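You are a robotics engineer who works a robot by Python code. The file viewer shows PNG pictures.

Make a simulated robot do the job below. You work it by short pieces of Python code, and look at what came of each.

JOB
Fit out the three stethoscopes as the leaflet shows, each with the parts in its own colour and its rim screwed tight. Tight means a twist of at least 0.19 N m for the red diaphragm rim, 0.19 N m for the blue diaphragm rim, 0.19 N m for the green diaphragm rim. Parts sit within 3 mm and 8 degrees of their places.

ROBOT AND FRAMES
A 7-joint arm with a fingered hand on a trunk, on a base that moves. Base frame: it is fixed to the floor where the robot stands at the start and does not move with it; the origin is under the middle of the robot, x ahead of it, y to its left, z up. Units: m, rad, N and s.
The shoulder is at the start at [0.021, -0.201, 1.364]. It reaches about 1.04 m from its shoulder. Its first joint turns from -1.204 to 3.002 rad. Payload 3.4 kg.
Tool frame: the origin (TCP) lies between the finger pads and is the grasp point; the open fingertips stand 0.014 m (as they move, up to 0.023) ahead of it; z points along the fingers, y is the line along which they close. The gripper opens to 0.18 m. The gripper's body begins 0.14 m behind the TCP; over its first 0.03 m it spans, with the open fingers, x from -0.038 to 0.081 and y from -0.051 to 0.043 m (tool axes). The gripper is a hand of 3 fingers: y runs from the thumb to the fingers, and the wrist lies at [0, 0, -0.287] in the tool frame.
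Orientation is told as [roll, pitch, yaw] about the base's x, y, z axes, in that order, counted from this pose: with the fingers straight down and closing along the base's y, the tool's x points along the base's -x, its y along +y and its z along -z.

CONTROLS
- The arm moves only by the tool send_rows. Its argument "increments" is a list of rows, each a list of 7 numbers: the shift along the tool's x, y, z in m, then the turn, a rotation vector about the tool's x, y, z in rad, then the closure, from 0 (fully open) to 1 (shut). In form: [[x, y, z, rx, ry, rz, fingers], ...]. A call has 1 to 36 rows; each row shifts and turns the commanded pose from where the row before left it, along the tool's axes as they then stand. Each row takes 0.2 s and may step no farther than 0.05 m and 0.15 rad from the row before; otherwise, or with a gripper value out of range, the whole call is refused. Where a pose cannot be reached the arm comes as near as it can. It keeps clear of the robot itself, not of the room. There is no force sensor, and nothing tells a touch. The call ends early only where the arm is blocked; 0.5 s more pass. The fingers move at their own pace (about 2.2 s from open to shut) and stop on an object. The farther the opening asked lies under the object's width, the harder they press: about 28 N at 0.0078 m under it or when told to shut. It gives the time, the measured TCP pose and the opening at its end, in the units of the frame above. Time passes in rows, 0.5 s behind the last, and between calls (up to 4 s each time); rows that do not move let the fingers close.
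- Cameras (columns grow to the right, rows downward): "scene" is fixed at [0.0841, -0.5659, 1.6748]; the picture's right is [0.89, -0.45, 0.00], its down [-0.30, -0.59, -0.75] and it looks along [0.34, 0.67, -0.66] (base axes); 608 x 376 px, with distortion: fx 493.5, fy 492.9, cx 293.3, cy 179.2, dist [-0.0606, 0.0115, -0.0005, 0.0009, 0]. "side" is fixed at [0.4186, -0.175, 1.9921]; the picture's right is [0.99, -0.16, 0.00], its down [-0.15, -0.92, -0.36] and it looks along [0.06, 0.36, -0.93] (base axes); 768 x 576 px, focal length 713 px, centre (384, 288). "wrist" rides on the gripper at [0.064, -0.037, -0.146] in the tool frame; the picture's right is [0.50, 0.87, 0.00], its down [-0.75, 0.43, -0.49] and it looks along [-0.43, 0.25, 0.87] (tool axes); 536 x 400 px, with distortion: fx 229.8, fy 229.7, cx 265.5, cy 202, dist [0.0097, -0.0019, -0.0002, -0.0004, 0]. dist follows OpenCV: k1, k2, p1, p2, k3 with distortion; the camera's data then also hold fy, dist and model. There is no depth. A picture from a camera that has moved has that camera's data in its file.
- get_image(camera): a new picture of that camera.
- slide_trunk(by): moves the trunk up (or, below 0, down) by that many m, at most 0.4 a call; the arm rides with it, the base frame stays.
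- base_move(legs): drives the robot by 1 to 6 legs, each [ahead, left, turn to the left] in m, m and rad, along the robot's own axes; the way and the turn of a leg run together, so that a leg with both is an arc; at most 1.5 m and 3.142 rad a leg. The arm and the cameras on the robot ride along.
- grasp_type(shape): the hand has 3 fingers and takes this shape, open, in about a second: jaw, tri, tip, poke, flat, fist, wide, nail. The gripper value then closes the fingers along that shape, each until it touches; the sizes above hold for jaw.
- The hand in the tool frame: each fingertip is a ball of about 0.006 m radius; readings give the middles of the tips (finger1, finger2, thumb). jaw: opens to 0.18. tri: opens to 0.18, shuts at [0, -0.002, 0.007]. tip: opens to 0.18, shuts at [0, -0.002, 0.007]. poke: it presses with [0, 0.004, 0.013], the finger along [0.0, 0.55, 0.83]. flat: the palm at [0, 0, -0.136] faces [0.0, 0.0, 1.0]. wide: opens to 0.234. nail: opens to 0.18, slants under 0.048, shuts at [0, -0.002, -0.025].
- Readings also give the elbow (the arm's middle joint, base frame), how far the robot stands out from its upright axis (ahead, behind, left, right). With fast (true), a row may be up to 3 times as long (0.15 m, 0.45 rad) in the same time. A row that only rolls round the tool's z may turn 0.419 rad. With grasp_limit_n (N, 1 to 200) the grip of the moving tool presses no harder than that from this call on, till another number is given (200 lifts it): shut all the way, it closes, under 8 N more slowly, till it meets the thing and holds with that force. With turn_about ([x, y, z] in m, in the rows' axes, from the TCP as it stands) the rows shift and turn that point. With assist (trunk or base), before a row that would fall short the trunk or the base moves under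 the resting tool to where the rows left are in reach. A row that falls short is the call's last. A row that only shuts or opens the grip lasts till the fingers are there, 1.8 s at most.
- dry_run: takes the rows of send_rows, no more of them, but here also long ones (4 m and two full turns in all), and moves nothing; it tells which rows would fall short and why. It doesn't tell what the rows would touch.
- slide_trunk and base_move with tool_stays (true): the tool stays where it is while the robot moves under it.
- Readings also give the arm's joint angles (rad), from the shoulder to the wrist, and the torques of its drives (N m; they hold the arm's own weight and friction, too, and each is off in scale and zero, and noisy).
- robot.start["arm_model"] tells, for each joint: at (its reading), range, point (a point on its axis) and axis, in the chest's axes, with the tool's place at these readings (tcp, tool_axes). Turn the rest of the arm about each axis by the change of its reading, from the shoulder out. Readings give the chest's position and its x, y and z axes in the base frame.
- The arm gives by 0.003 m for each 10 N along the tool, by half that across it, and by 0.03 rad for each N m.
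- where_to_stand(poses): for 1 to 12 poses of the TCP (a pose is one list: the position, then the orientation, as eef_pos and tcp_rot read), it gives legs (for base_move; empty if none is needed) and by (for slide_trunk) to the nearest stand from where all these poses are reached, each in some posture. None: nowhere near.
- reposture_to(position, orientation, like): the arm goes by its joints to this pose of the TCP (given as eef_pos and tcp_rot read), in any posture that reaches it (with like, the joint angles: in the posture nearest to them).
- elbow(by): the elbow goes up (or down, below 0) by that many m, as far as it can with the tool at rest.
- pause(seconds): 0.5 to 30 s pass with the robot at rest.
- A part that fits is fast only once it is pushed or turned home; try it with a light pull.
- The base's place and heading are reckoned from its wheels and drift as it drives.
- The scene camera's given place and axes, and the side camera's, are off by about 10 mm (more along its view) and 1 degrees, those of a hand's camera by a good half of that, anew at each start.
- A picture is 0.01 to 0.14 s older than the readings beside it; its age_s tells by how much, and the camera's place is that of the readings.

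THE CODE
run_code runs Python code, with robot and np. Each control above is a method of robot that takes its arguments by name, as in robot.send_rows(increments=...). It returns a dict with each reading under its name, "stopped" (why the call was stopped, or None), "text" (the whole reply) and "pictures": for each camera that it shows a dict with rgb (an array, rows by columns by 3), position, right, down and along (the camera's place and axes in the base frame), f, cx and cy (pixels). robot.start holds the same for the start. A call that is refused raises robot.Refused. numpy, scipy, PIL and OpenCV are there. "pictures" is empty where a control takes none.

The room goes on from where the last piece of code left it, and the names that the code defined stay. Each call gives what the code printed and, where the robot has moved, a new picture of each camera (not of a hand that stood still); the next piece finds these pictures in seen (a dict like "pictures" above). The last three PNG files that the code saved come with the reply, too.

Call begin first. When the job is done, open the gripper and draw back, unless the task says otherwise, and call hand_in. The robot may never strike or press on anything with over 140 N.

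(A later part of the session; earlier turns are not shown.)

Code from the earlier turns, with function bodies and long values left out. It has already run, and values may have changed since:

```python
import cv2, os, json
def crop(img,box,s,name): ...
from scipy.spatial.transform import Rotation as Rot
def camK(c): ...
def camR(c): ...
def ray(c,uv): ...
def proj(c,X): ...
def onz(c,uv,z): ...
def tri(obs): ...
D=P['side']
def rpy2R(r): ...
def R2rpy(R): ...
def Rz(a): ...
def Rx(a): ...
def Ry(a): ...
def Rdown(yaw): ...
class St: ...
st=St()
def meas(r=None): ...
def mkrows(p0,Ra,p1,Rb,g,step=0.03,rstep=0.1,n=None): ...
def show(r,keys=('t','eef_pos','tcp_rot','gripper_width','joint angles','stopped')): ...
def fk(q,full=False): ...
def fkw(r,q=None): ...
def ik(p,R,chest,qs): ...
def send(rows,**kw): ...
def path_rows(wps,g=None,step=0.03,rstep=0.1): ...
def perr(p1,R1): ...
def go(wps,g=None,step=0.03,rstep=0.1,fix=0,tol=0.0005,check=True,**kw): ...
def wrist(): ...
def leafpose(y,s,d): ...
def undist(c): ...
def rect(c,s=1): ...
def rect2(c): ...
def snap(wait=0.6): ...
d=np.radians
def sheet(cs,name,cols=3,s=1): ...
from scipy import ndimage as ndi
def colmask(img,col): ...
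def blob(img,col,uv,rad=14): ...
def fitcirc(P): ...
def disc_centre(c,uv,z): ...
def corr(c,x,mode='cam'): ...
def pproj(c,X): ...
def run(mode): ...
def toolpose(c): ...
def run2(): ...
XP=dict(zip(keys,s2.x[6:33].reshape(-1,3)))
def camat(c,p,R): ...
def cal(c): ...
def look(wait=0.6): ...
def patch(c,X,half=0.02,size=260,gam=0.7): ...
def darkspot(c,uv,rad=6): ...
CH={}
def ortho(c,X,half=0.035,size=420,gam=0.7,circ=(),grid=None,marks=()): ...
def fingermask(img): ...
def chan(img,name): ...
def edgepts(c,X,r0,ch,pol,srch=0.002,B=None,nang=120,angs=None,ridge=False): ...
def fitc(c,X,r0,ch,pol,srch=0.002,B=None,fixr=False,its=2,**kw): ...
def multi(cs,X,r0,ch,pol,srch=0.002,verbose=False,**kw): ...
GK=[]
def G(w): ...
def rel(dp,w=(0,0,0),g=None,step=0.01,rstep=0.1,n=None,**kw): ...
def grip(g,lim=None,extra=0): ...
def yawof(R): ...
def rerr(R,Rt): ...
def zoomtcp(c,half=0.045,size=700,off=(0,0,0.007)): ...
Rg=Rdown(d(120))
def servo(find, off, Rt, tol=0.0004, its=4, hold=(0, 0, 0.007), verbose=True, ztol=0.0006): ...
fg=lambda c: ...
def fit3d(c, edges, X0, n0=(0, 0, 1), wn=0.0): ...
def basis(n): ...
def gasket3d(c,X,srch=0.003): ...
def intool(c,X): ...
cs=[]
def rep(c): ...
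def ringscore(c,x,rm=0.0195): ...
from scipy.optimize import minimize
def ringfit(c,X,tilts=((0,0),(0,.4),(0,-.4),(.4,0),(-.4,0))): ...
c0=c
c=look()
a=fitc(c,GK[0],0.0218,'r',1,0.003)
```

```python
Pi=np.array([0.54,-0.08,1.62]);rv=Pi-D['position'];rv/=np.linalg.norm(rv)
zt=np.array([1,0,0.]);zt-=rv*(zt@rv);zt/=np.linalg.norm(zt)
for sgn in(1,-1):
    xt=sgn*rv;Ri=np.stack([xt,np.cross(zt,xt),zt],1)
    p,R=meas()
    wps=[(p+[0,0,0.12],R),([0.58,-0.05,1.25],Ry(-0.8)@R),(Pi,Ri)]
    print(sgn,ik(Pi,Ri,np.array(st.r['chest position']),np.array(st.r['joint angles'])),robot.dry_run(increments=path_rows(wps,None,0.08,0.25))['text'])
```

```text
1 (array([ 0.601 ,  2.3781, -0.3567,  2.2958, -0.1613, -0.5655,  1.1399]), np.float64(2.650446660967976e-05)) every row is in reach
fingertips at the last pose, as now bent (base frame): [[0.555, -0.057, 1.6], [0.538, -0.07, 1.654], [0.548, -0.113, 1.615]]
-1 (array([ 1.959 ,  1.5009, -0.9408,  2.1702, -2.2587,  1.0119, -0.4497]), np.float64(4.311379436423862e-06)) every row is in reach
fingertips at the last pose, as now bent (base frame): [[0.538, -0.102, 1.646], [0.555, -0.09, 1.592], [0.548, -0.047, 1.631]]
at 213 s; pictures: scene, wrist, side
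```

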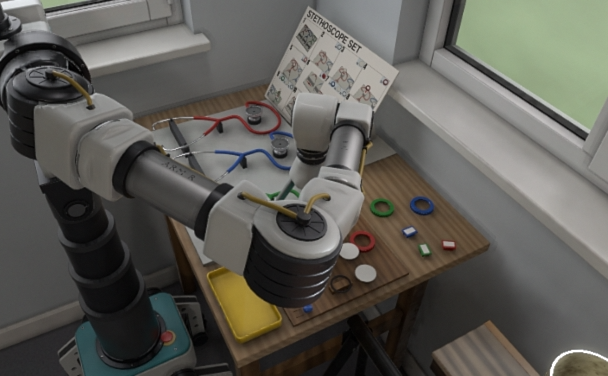

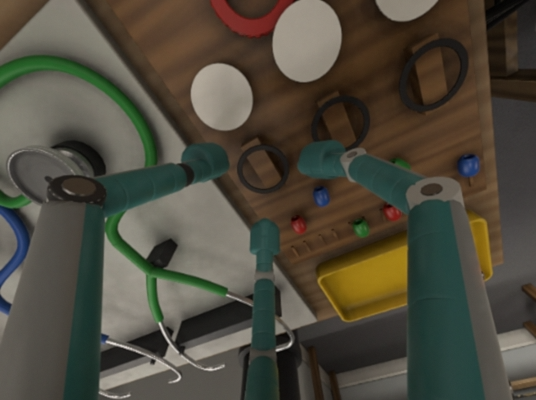

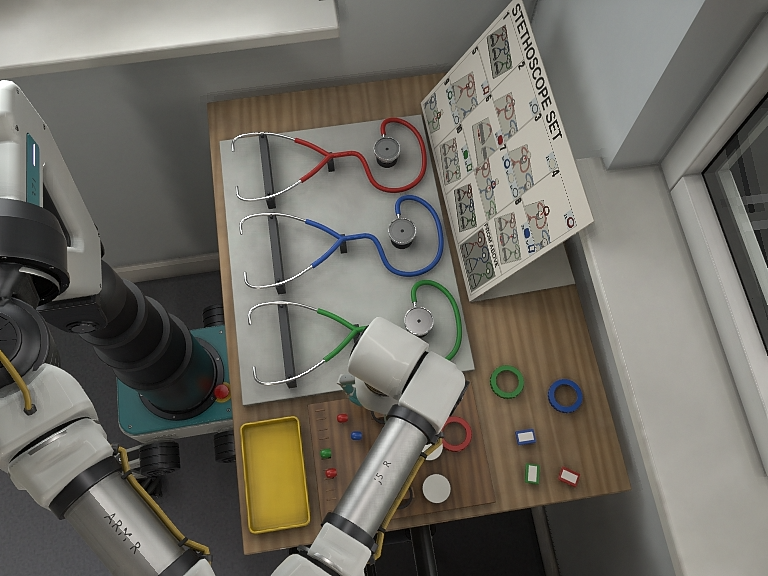

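```python
qsave=list(st.r['joint angles'])
go(wps,step=0.035,rstep=0.12,fix=1);show(st.r)
FV={}
def sidev():
    st.r=robot.pause(seconds=0.6);c=robot.get_image(camera='side')['pictures']['side'];c=dict(c);c['P'],c['R']=meas();c['tips']=np.array(st.r['fingertips']);c['w']=st.r['gripper_width'];return c
for shape in('tri','jaw','wide','nail'):
    st.r=robot.grasp_type(shape=shape);st.grip=0
    for w in(0.10,0.043,0.016):
        g=G(w) if shape!='wide' else 1-w/0.234
        grip(g,lim=200);FV[shape,w]=sidev()
def toolplane(c,half=0.05,size=500,cz=-0.02,cy=-0.02,gam=0.8):
    t=(np.arange(size)+0.5)/size*2*half-half
    gy,gz=np.meshgrid(cy+t,cz+t);P=c['P']+np.stack([0*gy,gy,gz],-1).reshape(-1,3)@c['R'].T
    uv=proj(c,P).reshape(size,size,2).astype(np.float32)
    im=cv2.remap(c['rgb'],uv[...,0],uv[...,1],cv2.INTER_CUBIC);return (255*(im/255.)**gam).astype(np.uint8)
sheet([toolplane(FV[s,w],0.06,380) for w in(0.10,0.043,0.016) for s in('tri','jaw','wide','nail')],'a.png',4)
for k,c in FV.items(): print(k,c['w'],c['tips'][2])
```

```text
{'t': 219.3, 'eef_pos': [0.5396, -0.0807, 1.6218], 'tcp_rot': [-2.441, 1.175, 0.658], 'gripper_width': 0.0545, 'joint angles': [1.878, 1.471, -0.822, 2.187, -2.281, 1.058, -0.45], 'stopped': None}
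('tri', 0.1) 0.1007 [ 0.0007 -0.0578  0.0072]
('tri', 0.043) 0.0429 [ 0.0011 -0.0279  0.0073]
('tri', 0.016) 0.0146 [ 0.0003 -0.0138  0.0087]
('jaw', 0.1) 0.0994 [-0.0006 -0.0574  0.0076]
('jaw', 0.043) 0.0436 [-0.0004 -0.0287  0.0067]
('jaw', 0.016) 0.017 [ 0.0001 -0.0137  0.0067]
('wide', 0.1) 0.1005 [ 0.0003 -0.056   0.0077]
('wide', 0.043) 0.0428 [ 0.     -0.0286  0.0069]
('wide', 0.016) 0.0147 [ 0.0008 -0.0137  0.0088]
('nail', 0.1) 0.1008 [ 0.0002 -0.0571  0.0075]
('nail', 0.043) 0.043 [-0.0002 -0.0286 -0.0255]
('nail', 0.016) 0.0163 [ 0.0005 -0.0137 -0.0258]
at 250 s; pictures: scene, wrist, side, a.png
```

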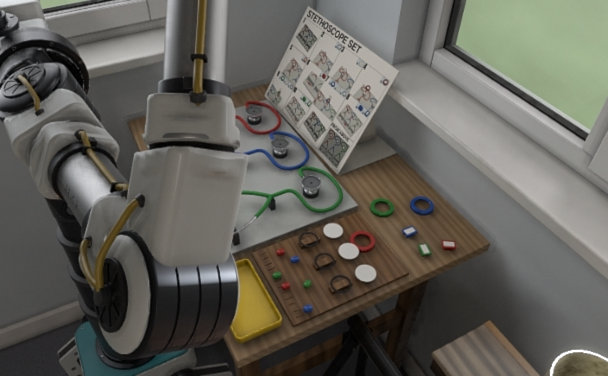

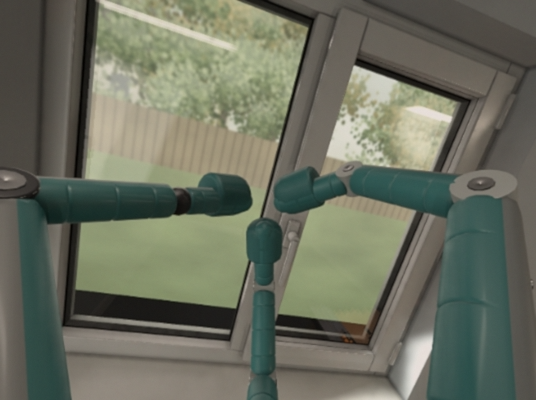

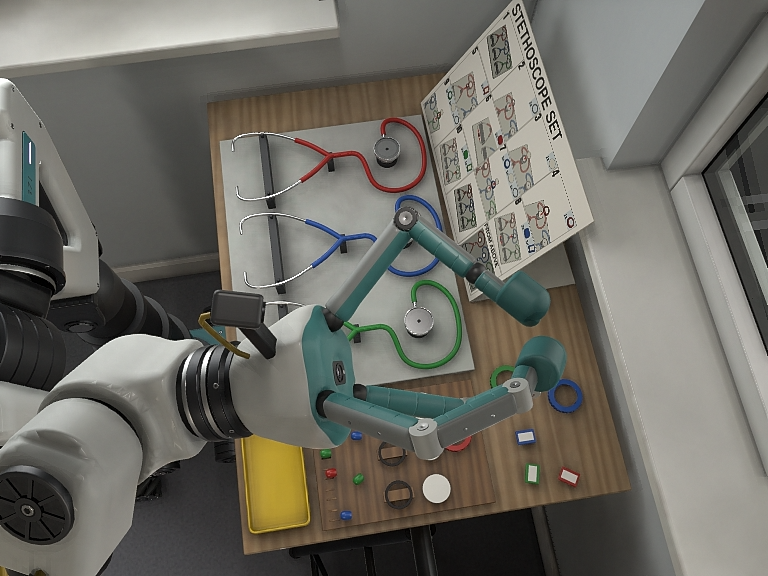

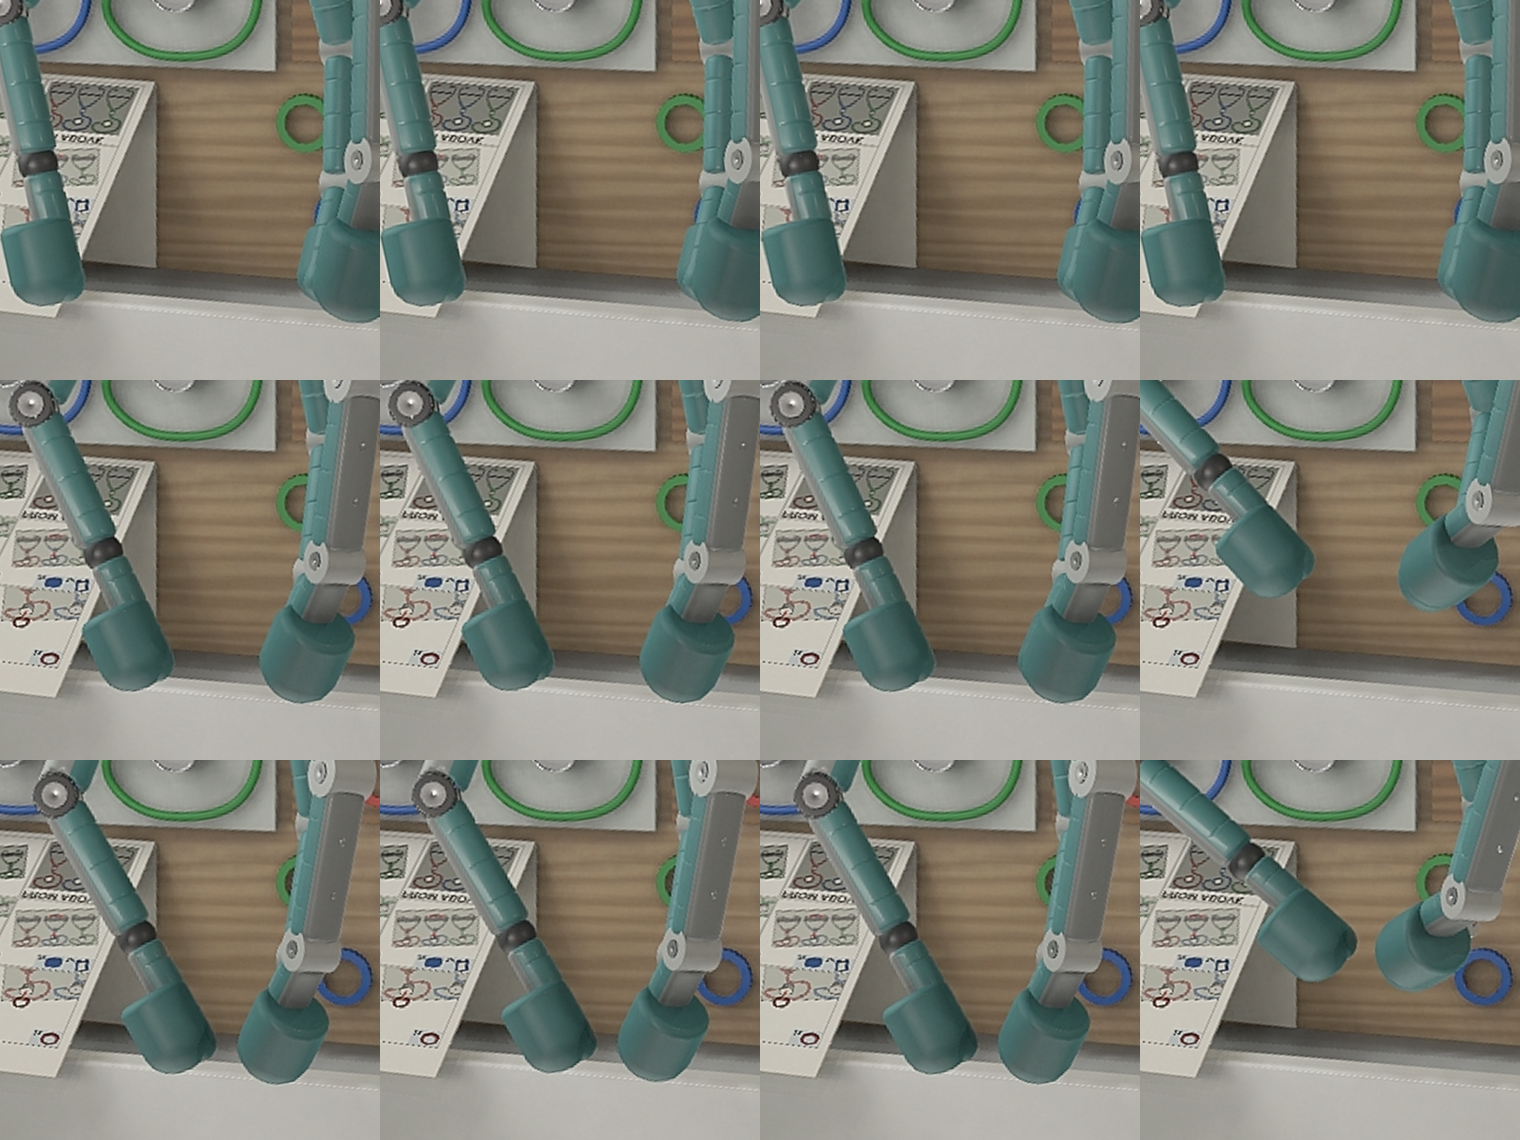

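```python
def tp(c,cy,cz):
    im=toolplane(c,0.025,700,cz,cy,0.7)
    for i in range(0,700,70):
        for j in range(0,700,70): cv2.circle(im,(i,j),1,(255,255,0),-1)
    return im
sheet([tp(FV['tri',0.043],-0.038,0.003),tp(FV['nail',0.043],-0.038,-0.028),tp(FV['tri',0.1],-0.066,0.003),tp(FV['tri',0.016],-0.025,0.003)],'a.png',2)
```

```text
at 250 s; pictures: a.png
```

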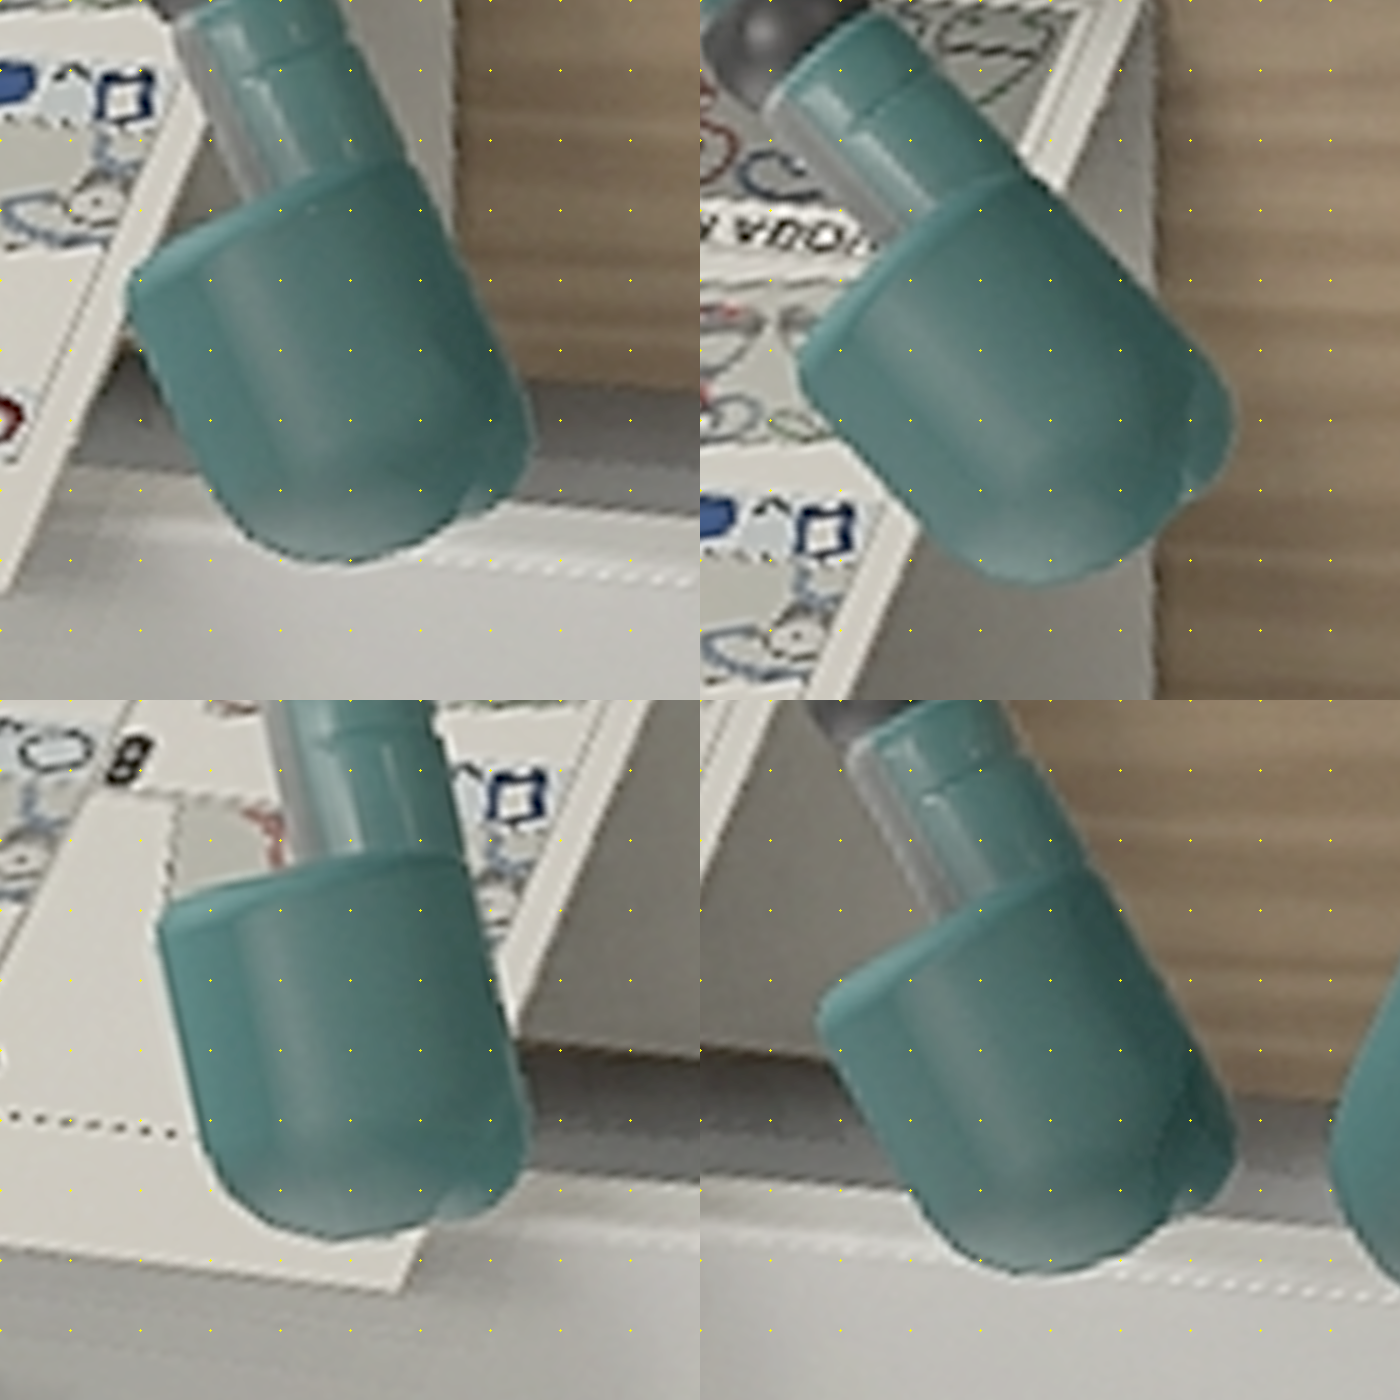

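```python
st.r=robot.grasp_type(shape='tri');st.grip=0
grip(G(0.054))
go([([0.58,-0.05,1.25],Ry(-0.8)@Rg),(GK[0]+[0,0,0.14],Rg)],step=0.035,rstep=0.12);show(st.r)
go([(GK[0]+[0,0,0.025],Rg)],step=0.015,fix=1)
c,X,e=servo(fg,[0,0,0.010],Rg,its=2)
rel([e[0],e[1],e[2]-0.0085],step=0.004)
c,X,e=servo(fg,[0,0,0.0015],Rg,its=4,tol=0.0007,ztol=0.0003)
cs=[];rep(c)
r=grip(1.0,lim=1,extra=2)
rep(look())
sheet([zoomtcp(c,size=500) for c in cs],'a.png',2)
```

```text
{'t': 257.9, 'eef_pos': [0.4555, 0.0419, 0.9795], 'tcp_rot': [-0.002, 0.002, 2.105], 'gripper_width': 0.055, 'joint angles': [1.304, 1.114, -1.285, 1.998, -1.677, 1.651, 0.335], 'stopped': None}
servo [0.4577 0.0483 0.8402] err mm [ 0.2   1.12 -8.53] rot [-0.0005  0.0013  0.0011]
servo [0.4576 0.0483 0.8402] err mm [-1.35 -0.14 -0.62] rot [0.0009 0.0008 0.001 ]
servo [0.4583 0.0485 0.8402] err mm [-0.04 -0.09  0.4 ] rot [0.0003 0.0004 0.0015]
servo [0.4583 0.0484 0.8402] err mm [-0.08 -0.06  0.31] rot [0.0004 0.0005 0.0015]
servo [0.4583 0.0485 0.8402] err mm [-0.06 -0.09  0.31] rot [0.0003 0.0005 0.0015]
servo [0.4583 0.0484 0.8402] err mm [-0.08 -0.11  0.31] rot [0.0003 0.0005 0.0015]
[0.4591 0.0479 0.8417] [-0.0269  0.0003  0.9996] 0.0001 [85, 77] tool [ 0.0009 -0.0003  0.0067] [-0.0131  0.0229 -0.9997] 0.055 [0.4584 0.0486 0.8484] [0.0336 0.0336 0.0338]
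[0.458  0.0476 0.8419] [-0.0369 -0.0036  0.9993] 0.0001 [72, 73] tool [0.0007 0.0009 0.0065] [-0.0147  0.0335 -0.9993] 0.0421 [0.4584 0.0486 0.8484] [0.0272 0.0272 0.0257]
at 268 s; pictures: scene, wrist, side, a.png
```

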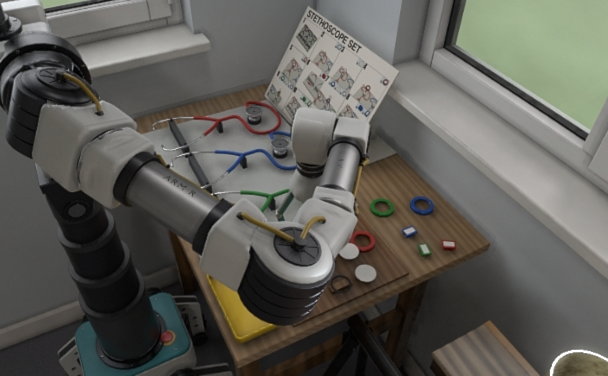

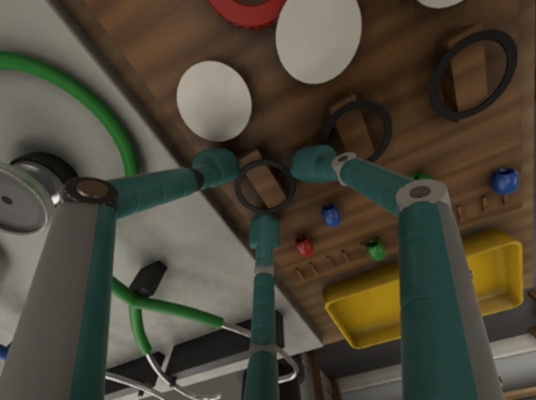

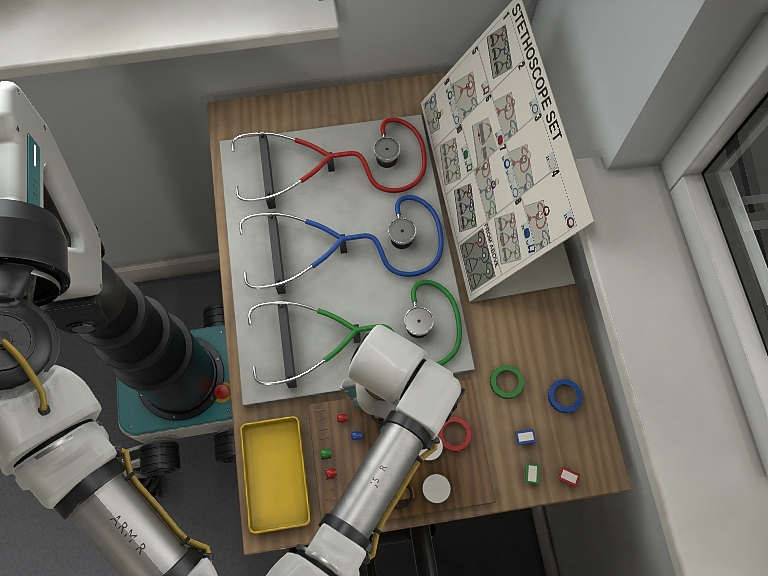

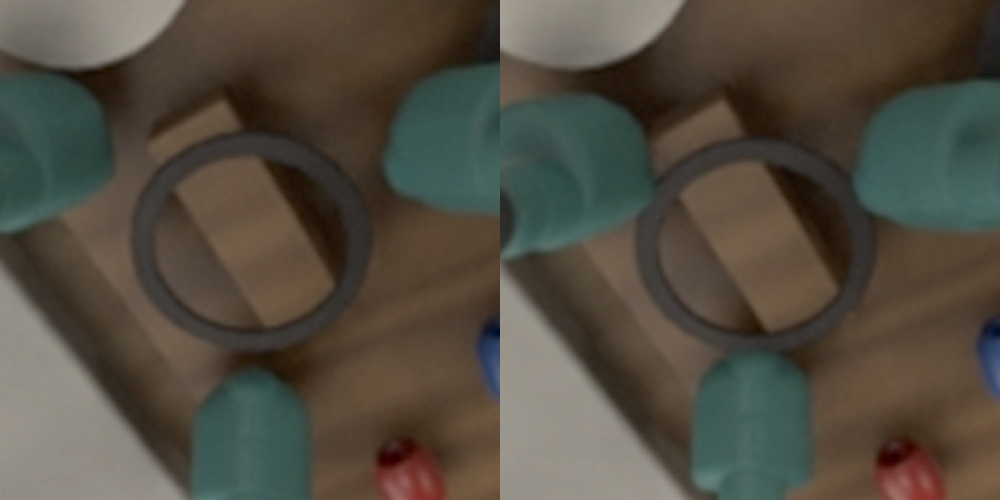

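```python
cs=[]
rel([0,0,0.003],step=0.0015)
for w in(0.5,3,4,4): rep(look(w))
sheet([zoomtcp(c,size=400) for c in cs],'a.png',4)
```

```text
[0.4585 0.0463 0.8441] [-0.0507 -0.0186  0.9985] 0.00011 [79, 79] tool [0.0011 0.0007 0.0064] [-0.0073  0.0524 -0.9986] 0.0422 [0.4586 0.0476 0.8505] [0.0272 0.0268 0.0257]
[0.4583 0.0465 0.8439] [-0.0547 -0.0266  0.9981] 0.00011 [77, 80] tool [0.0008 0.0007 0.0065] [-0.0023  0.0599 -0.9982] 0.0417 [0.4585 0.0476 0.8504] [0.0272 0.0279 0.0257]
[0.4584 0.0466 0.8438] [-0.0526 -0.0224  0.9984] 0.0001 [79, 78] tool [0.0008 0.0007 0.0066] [-0.0049  0.0559 -0.9984] 0.0412 [0.4586 0.0476 0.8504] [0.0272 0.0279 0.0278]
[0.4585 0.0466 0.844 ] [-0.0368 -0.0199  0.9991] 0.00011 [74, 77] tool [0.0008 0.0005 0.0064] [ 0.0007  0.041  -0.9992] 0.0414 [0.4585 0.0476 0.8504] [0.0272 0.0279 0.0278]
at 281 s; pictures: scene, wrist, side, a.png
```

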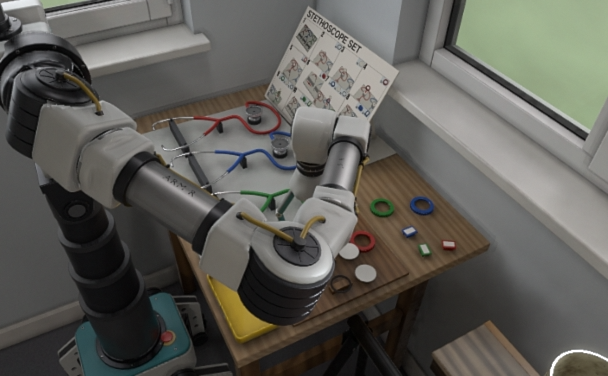

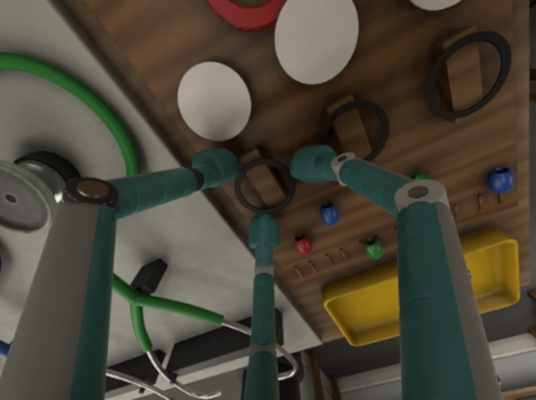

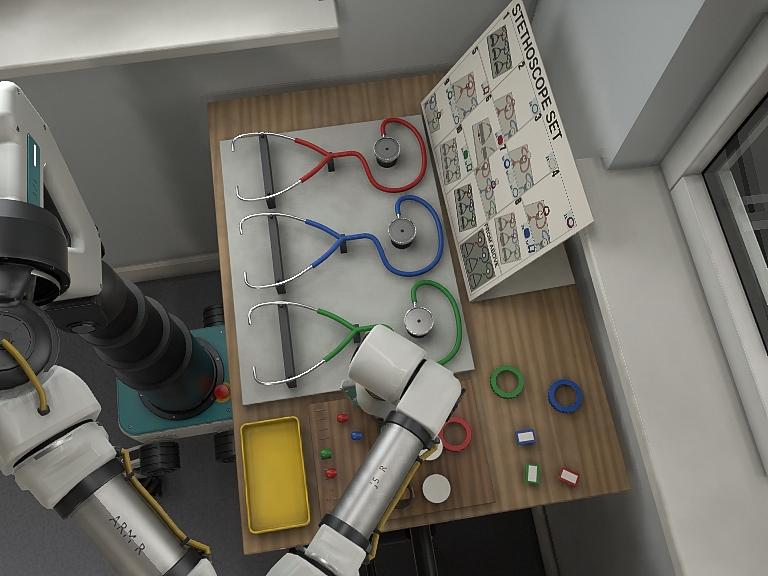

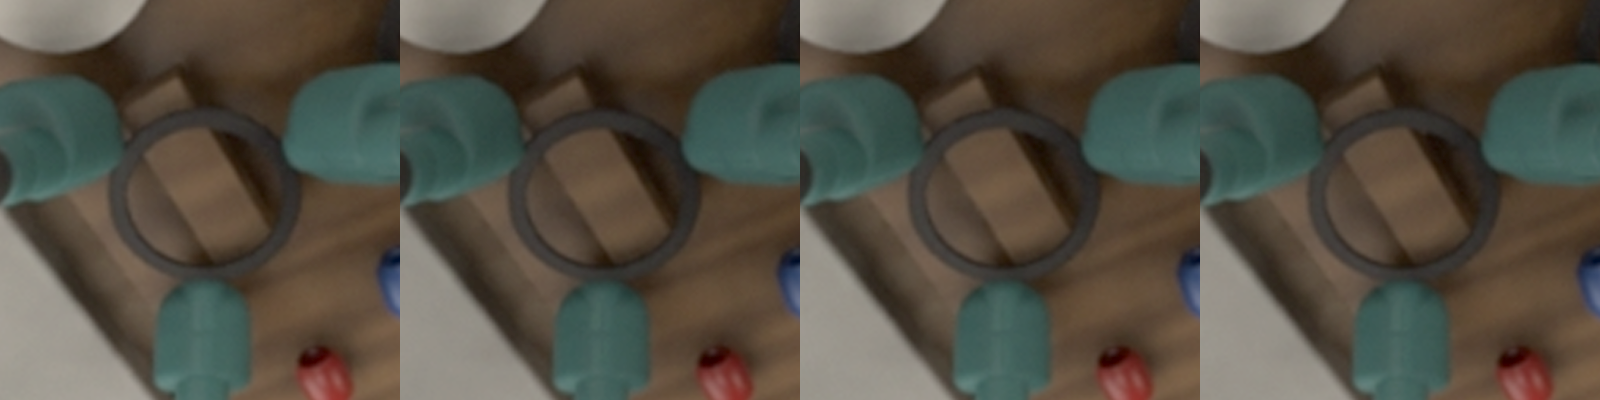

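```python
def smooth_rows(p0,Ra,p1,Rb,g,vmax=0.025,wmax=0.1,nmin=3):
    p0=np.array(p0,float);p1=np.array(p1,float);rv=Rot.from_matrix(Ra.T@Rb).as_rotvec()
    n=max(nmin,int(np.ceil(1.5*max(np.linalg.norm(p1-p0)/vmax,np.linalg.norm(rv)/wmax))))
    u=np.linspace(0,1,n+1);s=3*u**2-2*u**3;rows=[]
    for i in range(n):
        Ri_=Ra@Rot.from_rotvec(rv*s[i]).as_matrix();ds=s[i+1]-s[i]
        rows.append([*map(float,Ri_.T@(p1-p0)*ds),*map(float,rv*ds),float(g)])
    return rows
def sgo(wps,g=None,vmax=0.025,wmax=0.12,check=True,**kw):
    g=st.grip if g is None else g
    if check:
        dd=robot.dry_run(increments=path_rows(wps,g,0.08,0.25))
        if 'every row is in reach' not in dd['text']: print(dd['text']);raise RuntimeError('not reachable')
    for p1,R1 in wps:
        p,R=meas();r=send(smooth_rows(p,R,p1,R1,g,vmax,wmax),**kw)
        if r['stopped']: raise RuntimeError('stopped')
    return r
def inhand(c,z,r0,ch,pol,srch=0.002):
    B=np.stack([c['R'][:,0],-c['R'][:,1],-c['R'][:,2]],1)
    a=fitc(c,c['P']+c['R']@np.array([0,0,z]),r0,ch,pol,srch,B=B)
    return None if a is None else (intool(c,a[0]),round(a[1],5),round(a[2],5),a[3])
c=look(0.5);print(inhand(c,0.0082,0.0218,'gray',1),inhand(c,0.0082,0.0173,'gray',-1))
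p,R=meas()
sgo([(np.r_[p[:2],0.92],Rg),(np.r_[CH['r'][:2],0.92],Rg),(np.r_[CH['r'][:2],0.892],Rg)],vmax=0.025)
c=look();print(c['q'],c['P'],inhand(c,0.0082,0.0218,'gray',1),inhand(c,0.0082,0.0173,'gray',-1))
print(onz(c,darkspot(c,proj(c,CH['r']),5),CH['r'][2]))
sheet([zoomtcp(c,size=600),ortho(c,CH['r']+[0,0,0.004],0.04,600,circ=(0.022,0.0243))],'a.png',2)
```

```text
(array([-0.0003,  0.001 ,  0.0082]), np.float64(0.0221), np.float64(8e-05), 78) (array([-0.0003,  0.0007,  0.0082]), np.float64(0.01711), np.float64(8e-05), 77)
[ 1.319 -0.166 -1.419  0.969 -1.902  1.58   0.597] [0.5424 0.5186 0.8918] (array([-0.0003,  0.0009,  0.0082]), np.float64(0.02181), np.float64(1e-05), 94) (array([-0.0001,  0.0008,  0.0082]), np.float64(0.0175), np.float64(0.00011), 114)
[0.5412 0.5179 0.8655]
at 291 s; pictures: scene, wrist, side, a.png
```

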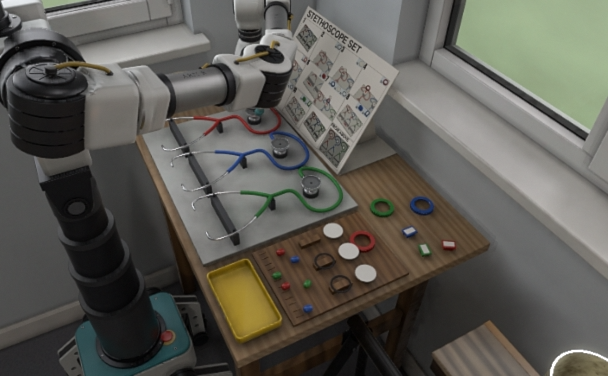

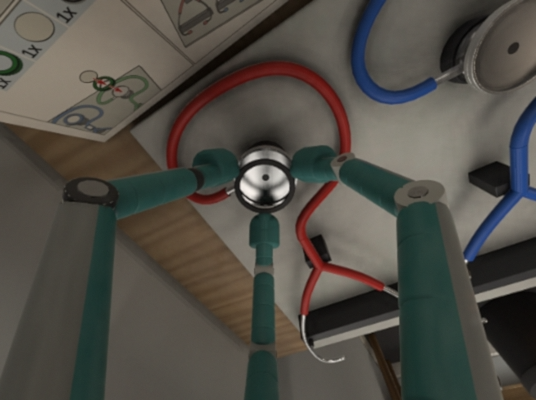

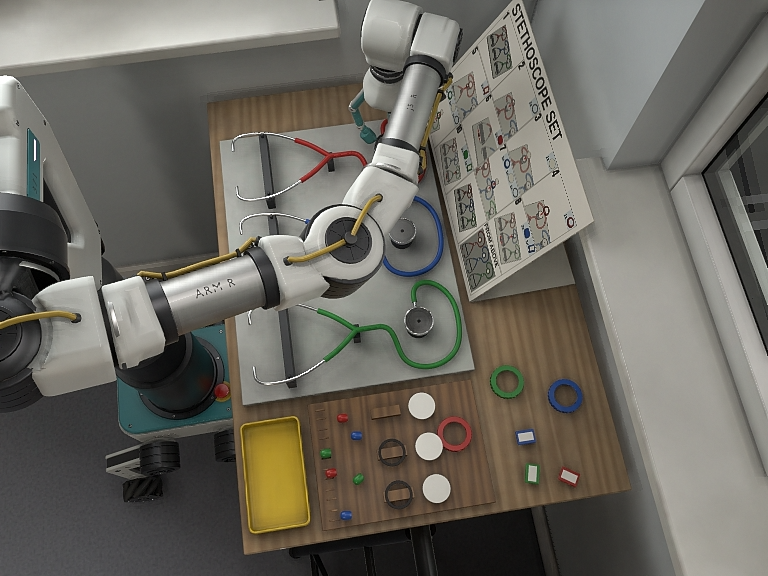

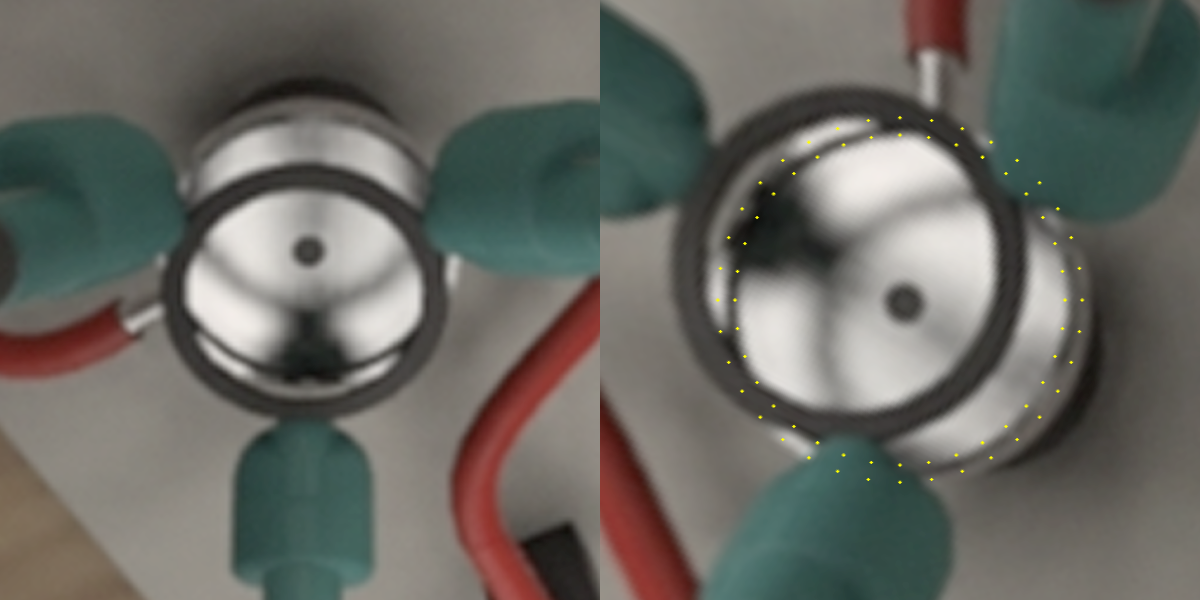

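```python
def hole(c,X): return darkspot(c,proj(c,X),5)
vs=[c];P0=np.r_[0.5412,0.5179,0.890]
for yw in(210,300,210,120):
    sgo([(P0,Rdown(d(yw)))],wmax=0.3 if False else 0.14,check=False);c=look();vs.append(c)
for c in vs: print(yawof(c['R']).round(1),c['P'],onz(c,hole(c,CH['r']),CH['r'][2]),inhand(c,0.0082,0.0175,'gray',-1))
X,e=tri([(c,hole(c,CH['r'])) for c in vs]);print(X,e)
```

```text
120.0 [0.5424 0.5186 0.8918] [0.5412 0.5179 0.8655] (array([-0.0001,  0.0008,  0.0082]), np.float64(0.0175), np.float64(0.00011), 114)
209.6 [0.5407 0.5172 0.8911] [0.5411 0.5185 0.8655] (array([-0.    ,  0.0008,  0.0082]), np.float64(0.01742), np.float64(0.0001), 107)
300.0 [0.5437 0.5172 0.8883] [0.5423 0.5191 0.8655] (array([-0.0001,  0.0008,  0.0082]), np.float64(0.01733), np.float64(0.0001), 117)
210.2 [0.5403 0.5179 0.8896] [0.5413 0.5185 0.8655] (array([0.    , 0.0009, 0.0082]), np.float64(0.0174), np.float64(0.0001), 101)
120.0 [0.5418 0.5175 0.8909] [0.541  0.5175 0.8655] (array([-0.0002,  0.0008,  0.0082]), np.float64(0.01755), np.float64(0.00011), 107)
[0.5414 0.5183 0.8656] [0.6135269483299879, 0.4283615146893759, 1.6397495022704107, 0.252799276297956, 1.1347474611444317]
at 309 s; pictures: scene, wrist, side
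```

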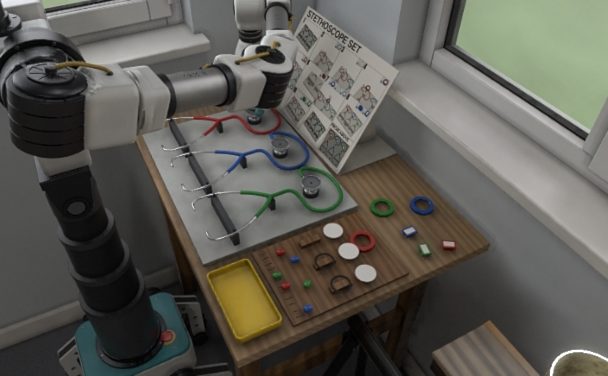

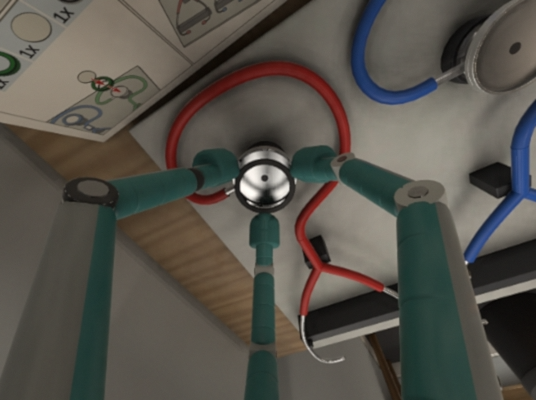

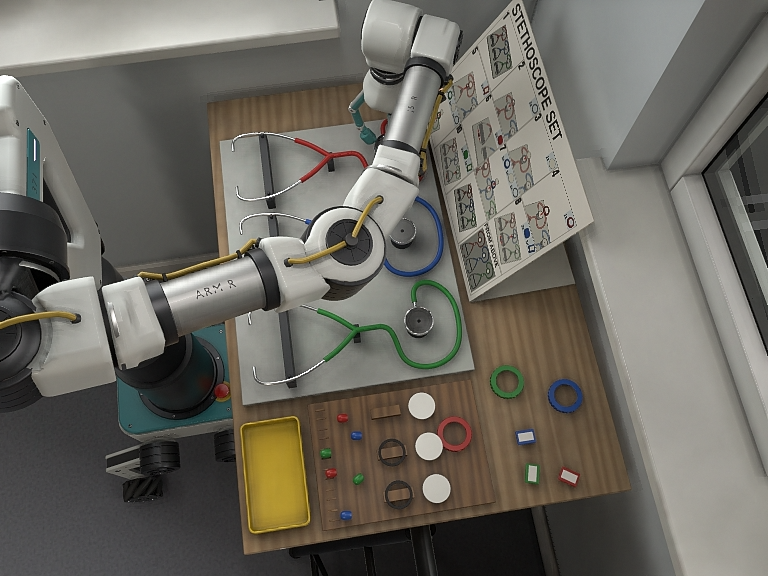

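```python
CH['r']=X.copy()
fh=lambda c:onz(c,hole(c,CH['r']),CH['r'][2])
c,X,e=servo(fh,[0,0,0.0112],Rg,tol=0.00025,its=8,hold=(-0.0001,0.0008,0.0082))
print(inhand(c,0.0082,0.0175,'gray',-1),c['tips'])
sheet([zoomtcp(c,0.035,size=600),ortho(c,X+[0,0,0.004],0.04,600,circ=(0.022,0.0243))],'a.png',2)
```

```text
servo [0.541  0.5175 0.8656] err mm [-0.12  0.28 -5.99] rot [-0.0043 -0.0023  0.0005]
servo [0.5412 0.518  0.8656] err mm [0.49 0.37 0.16] rot [ 0.0064 -0.0004  0.0002]
servo [0.5412 0.5175 0.8656] err mm [-0.32 -0.68 -0.11] rot [-0.0023  0.0022  0.0004]
servo [0.5414 0.5167 0.8656] err mm [0.3  0.14 1.12] rot [-0.0026  0.0019  0.0009]
servo [0.5417 0.5174 0.8656] err mm [0.09 0.06 0.01] rot [-0.0029  0.0031  0.0011]
(array([-0.0002,  0.0008,  0.0082]), np.float64(0.01758), np.float64(9e-05), 98) [[ 0.0233  0.0141  0.0073]
 [-0.024   0.0142  0.0071]
 [-0.0001 -0.0278  0.0071]]
at 313 s; pictures: scene, wrist, side, a.png
```

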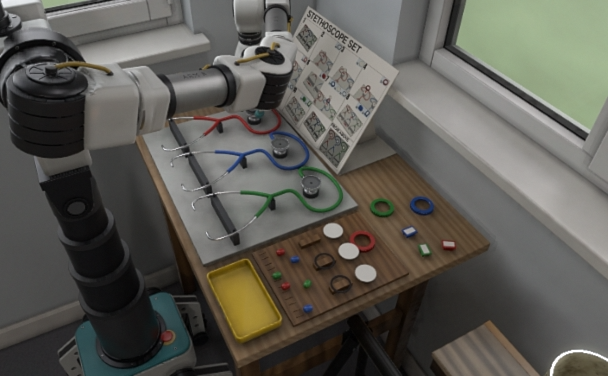

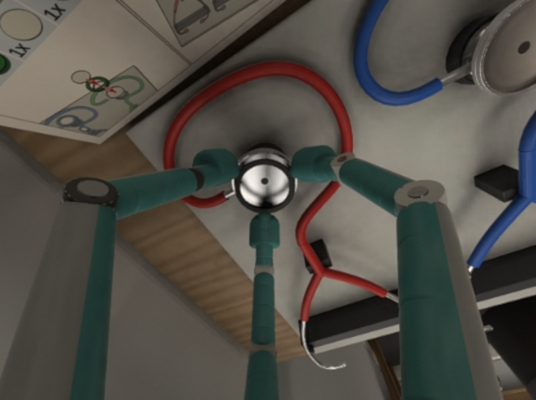

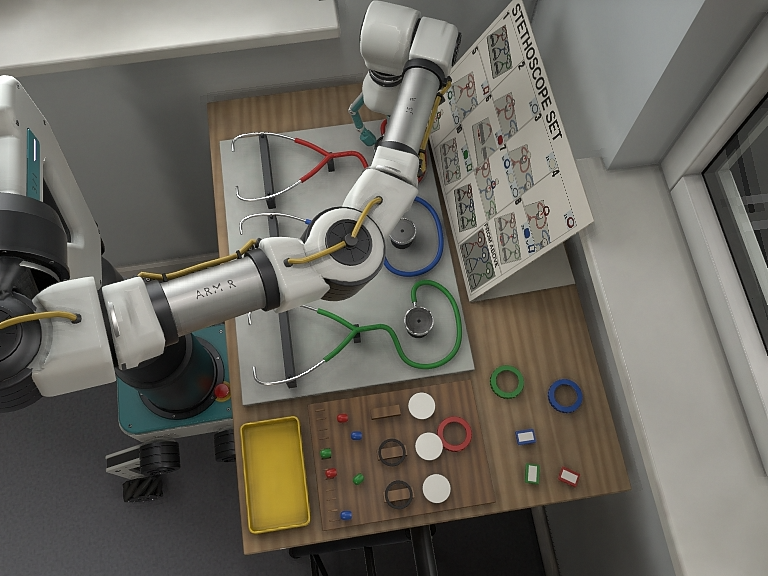

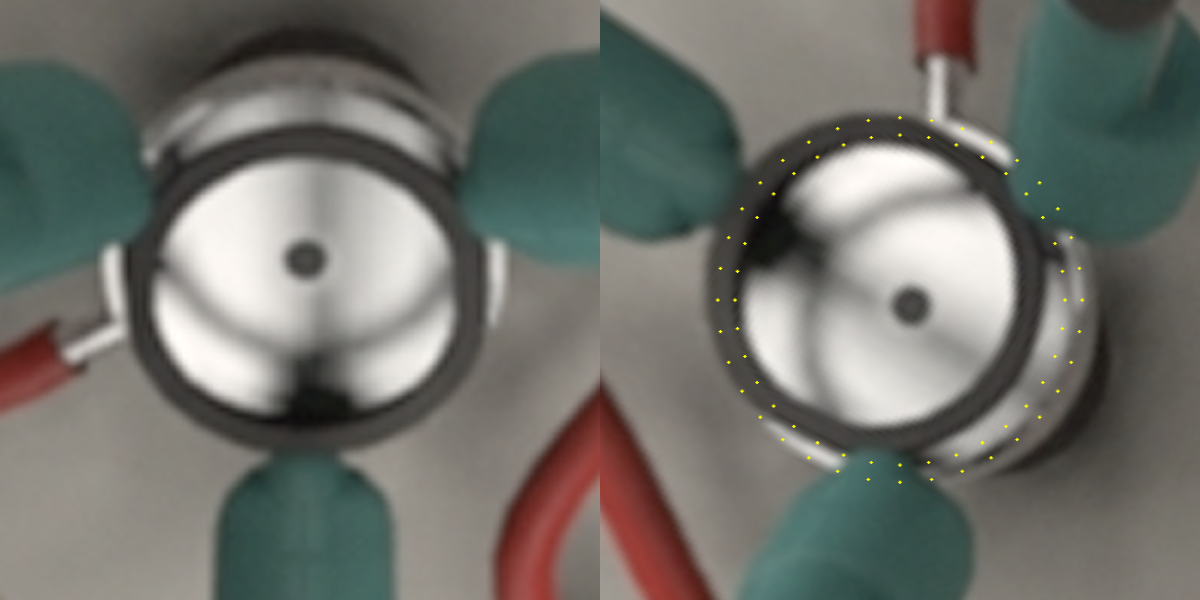

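```python
grip(G(0.06));c1=look()
rel([0,0,0.02],step=0.005);c=look()
sheet([zoomtcp(c1,0.035,size=500),ortho(c,CH['r']+[0,0,0.002],0.035,500,circ=(0.0175,0.0215))],'a.png',2)
print(fitc(c,CH['r']+[0,0,0.002],0.0175,'gray',-1,0.002)[:4],fh(c))
```

```text
(array([0.5414, 0.5175, 0.8676]), np.float64(0.01747002482324293), np.float64(9.641345555603913e-05), 120) [0.5412 0.5175 0.8656]
at 317 s; pictures: scene, wrist, side, a.png
```

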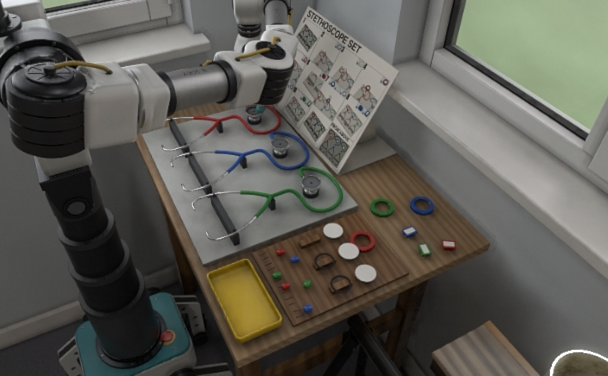

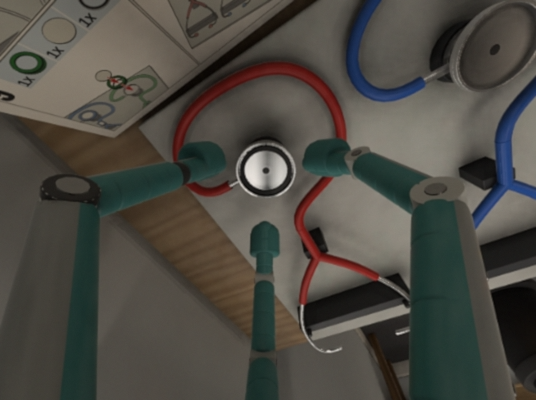

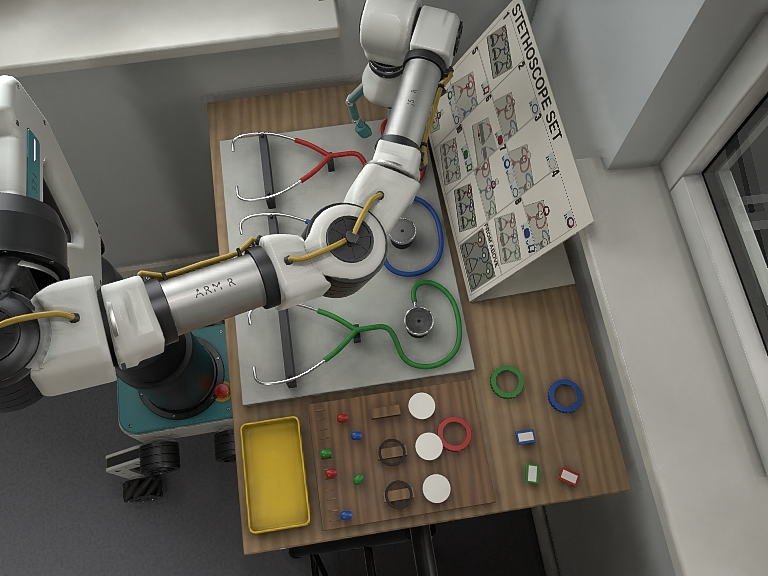

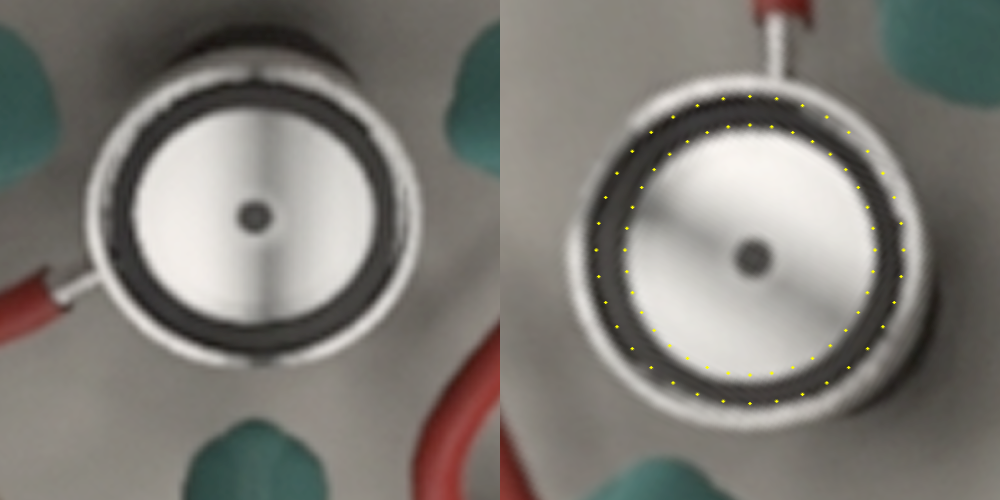

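```python
Rd=Rdown(d(167))
ca=c
sgo([(CH['r']+[0,0,0.04],Rdown(d(260)))],wmax=0.14);cb=look()
aa=[fitc(x,CH['r']+[0,0,0.002],0.0175,'gray',-1,0.002) for x in(ca,cb)]
print('gasket inner edge',tri([(x,proj(x,a[0])) for x,a in zip((ca,cb),aa)]),'hole',tri([(x,hole(x,CH['r'])) for x in(ca,cb)]))
for x,a in zip((ca,cb),aa): print(fit3d(x,[(a[4],0.0175)],a[0]))
DK=[XP['d1'].copy(),XP['d2'].copy(),XP['d3'].copy()]
sgo([(np.r_[CH['r'][:2],0.93],Rd),(np.r_[DK[1][:2],0.93],Rd),(DK[1]+[0,0,0.022],Rd)],g=G(0.053),vmax=0.04)
fd=lambda c:fitc(c,DK[1],0.0217,'b',-1)[0]
c,X,e=servo(fd,[0,0,0.010],Rd,its=2)
sheet([zoomtcp(c,size=500),ortho(cb,CH['r']+[0,0,0.002],0.035,500,circ=(0.0175,0.0215))],'a.png',2)
```

```text
gasket inner edge (array([0.5412, 0.5181, 0.8658]), [0.4787022255140246, 0.4770788868103364]) hole (array([0.5416, 0.5179, 0.8652]), [0.6975887924143994, 0.6939257797852909])
(array([0.5418, 0.5172, 0.8688]), array([-0.0376,  0.0171,  0.9991]), np.float64(4.8257153096909616e-05))
(array([0.5412, 0.5192, 0.8682]), array([ 0.0106, -0.0379,  0.9992]), np.float64(4.250709740622437e-05))
servo [ 0.5189 -0.0199  0.8406] err mm [-1.54 -1.09 -3.83] rot [-0.0005 -0.0001 -0.0009]
servo [ 0.5194 -0.0203  0.8406] err mm [ 0.71 -0.5  -0.33] rot [-0.0001  0.0002 -0.0009]
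at 336 s; pictures: scene, wrist, side, a.png
```

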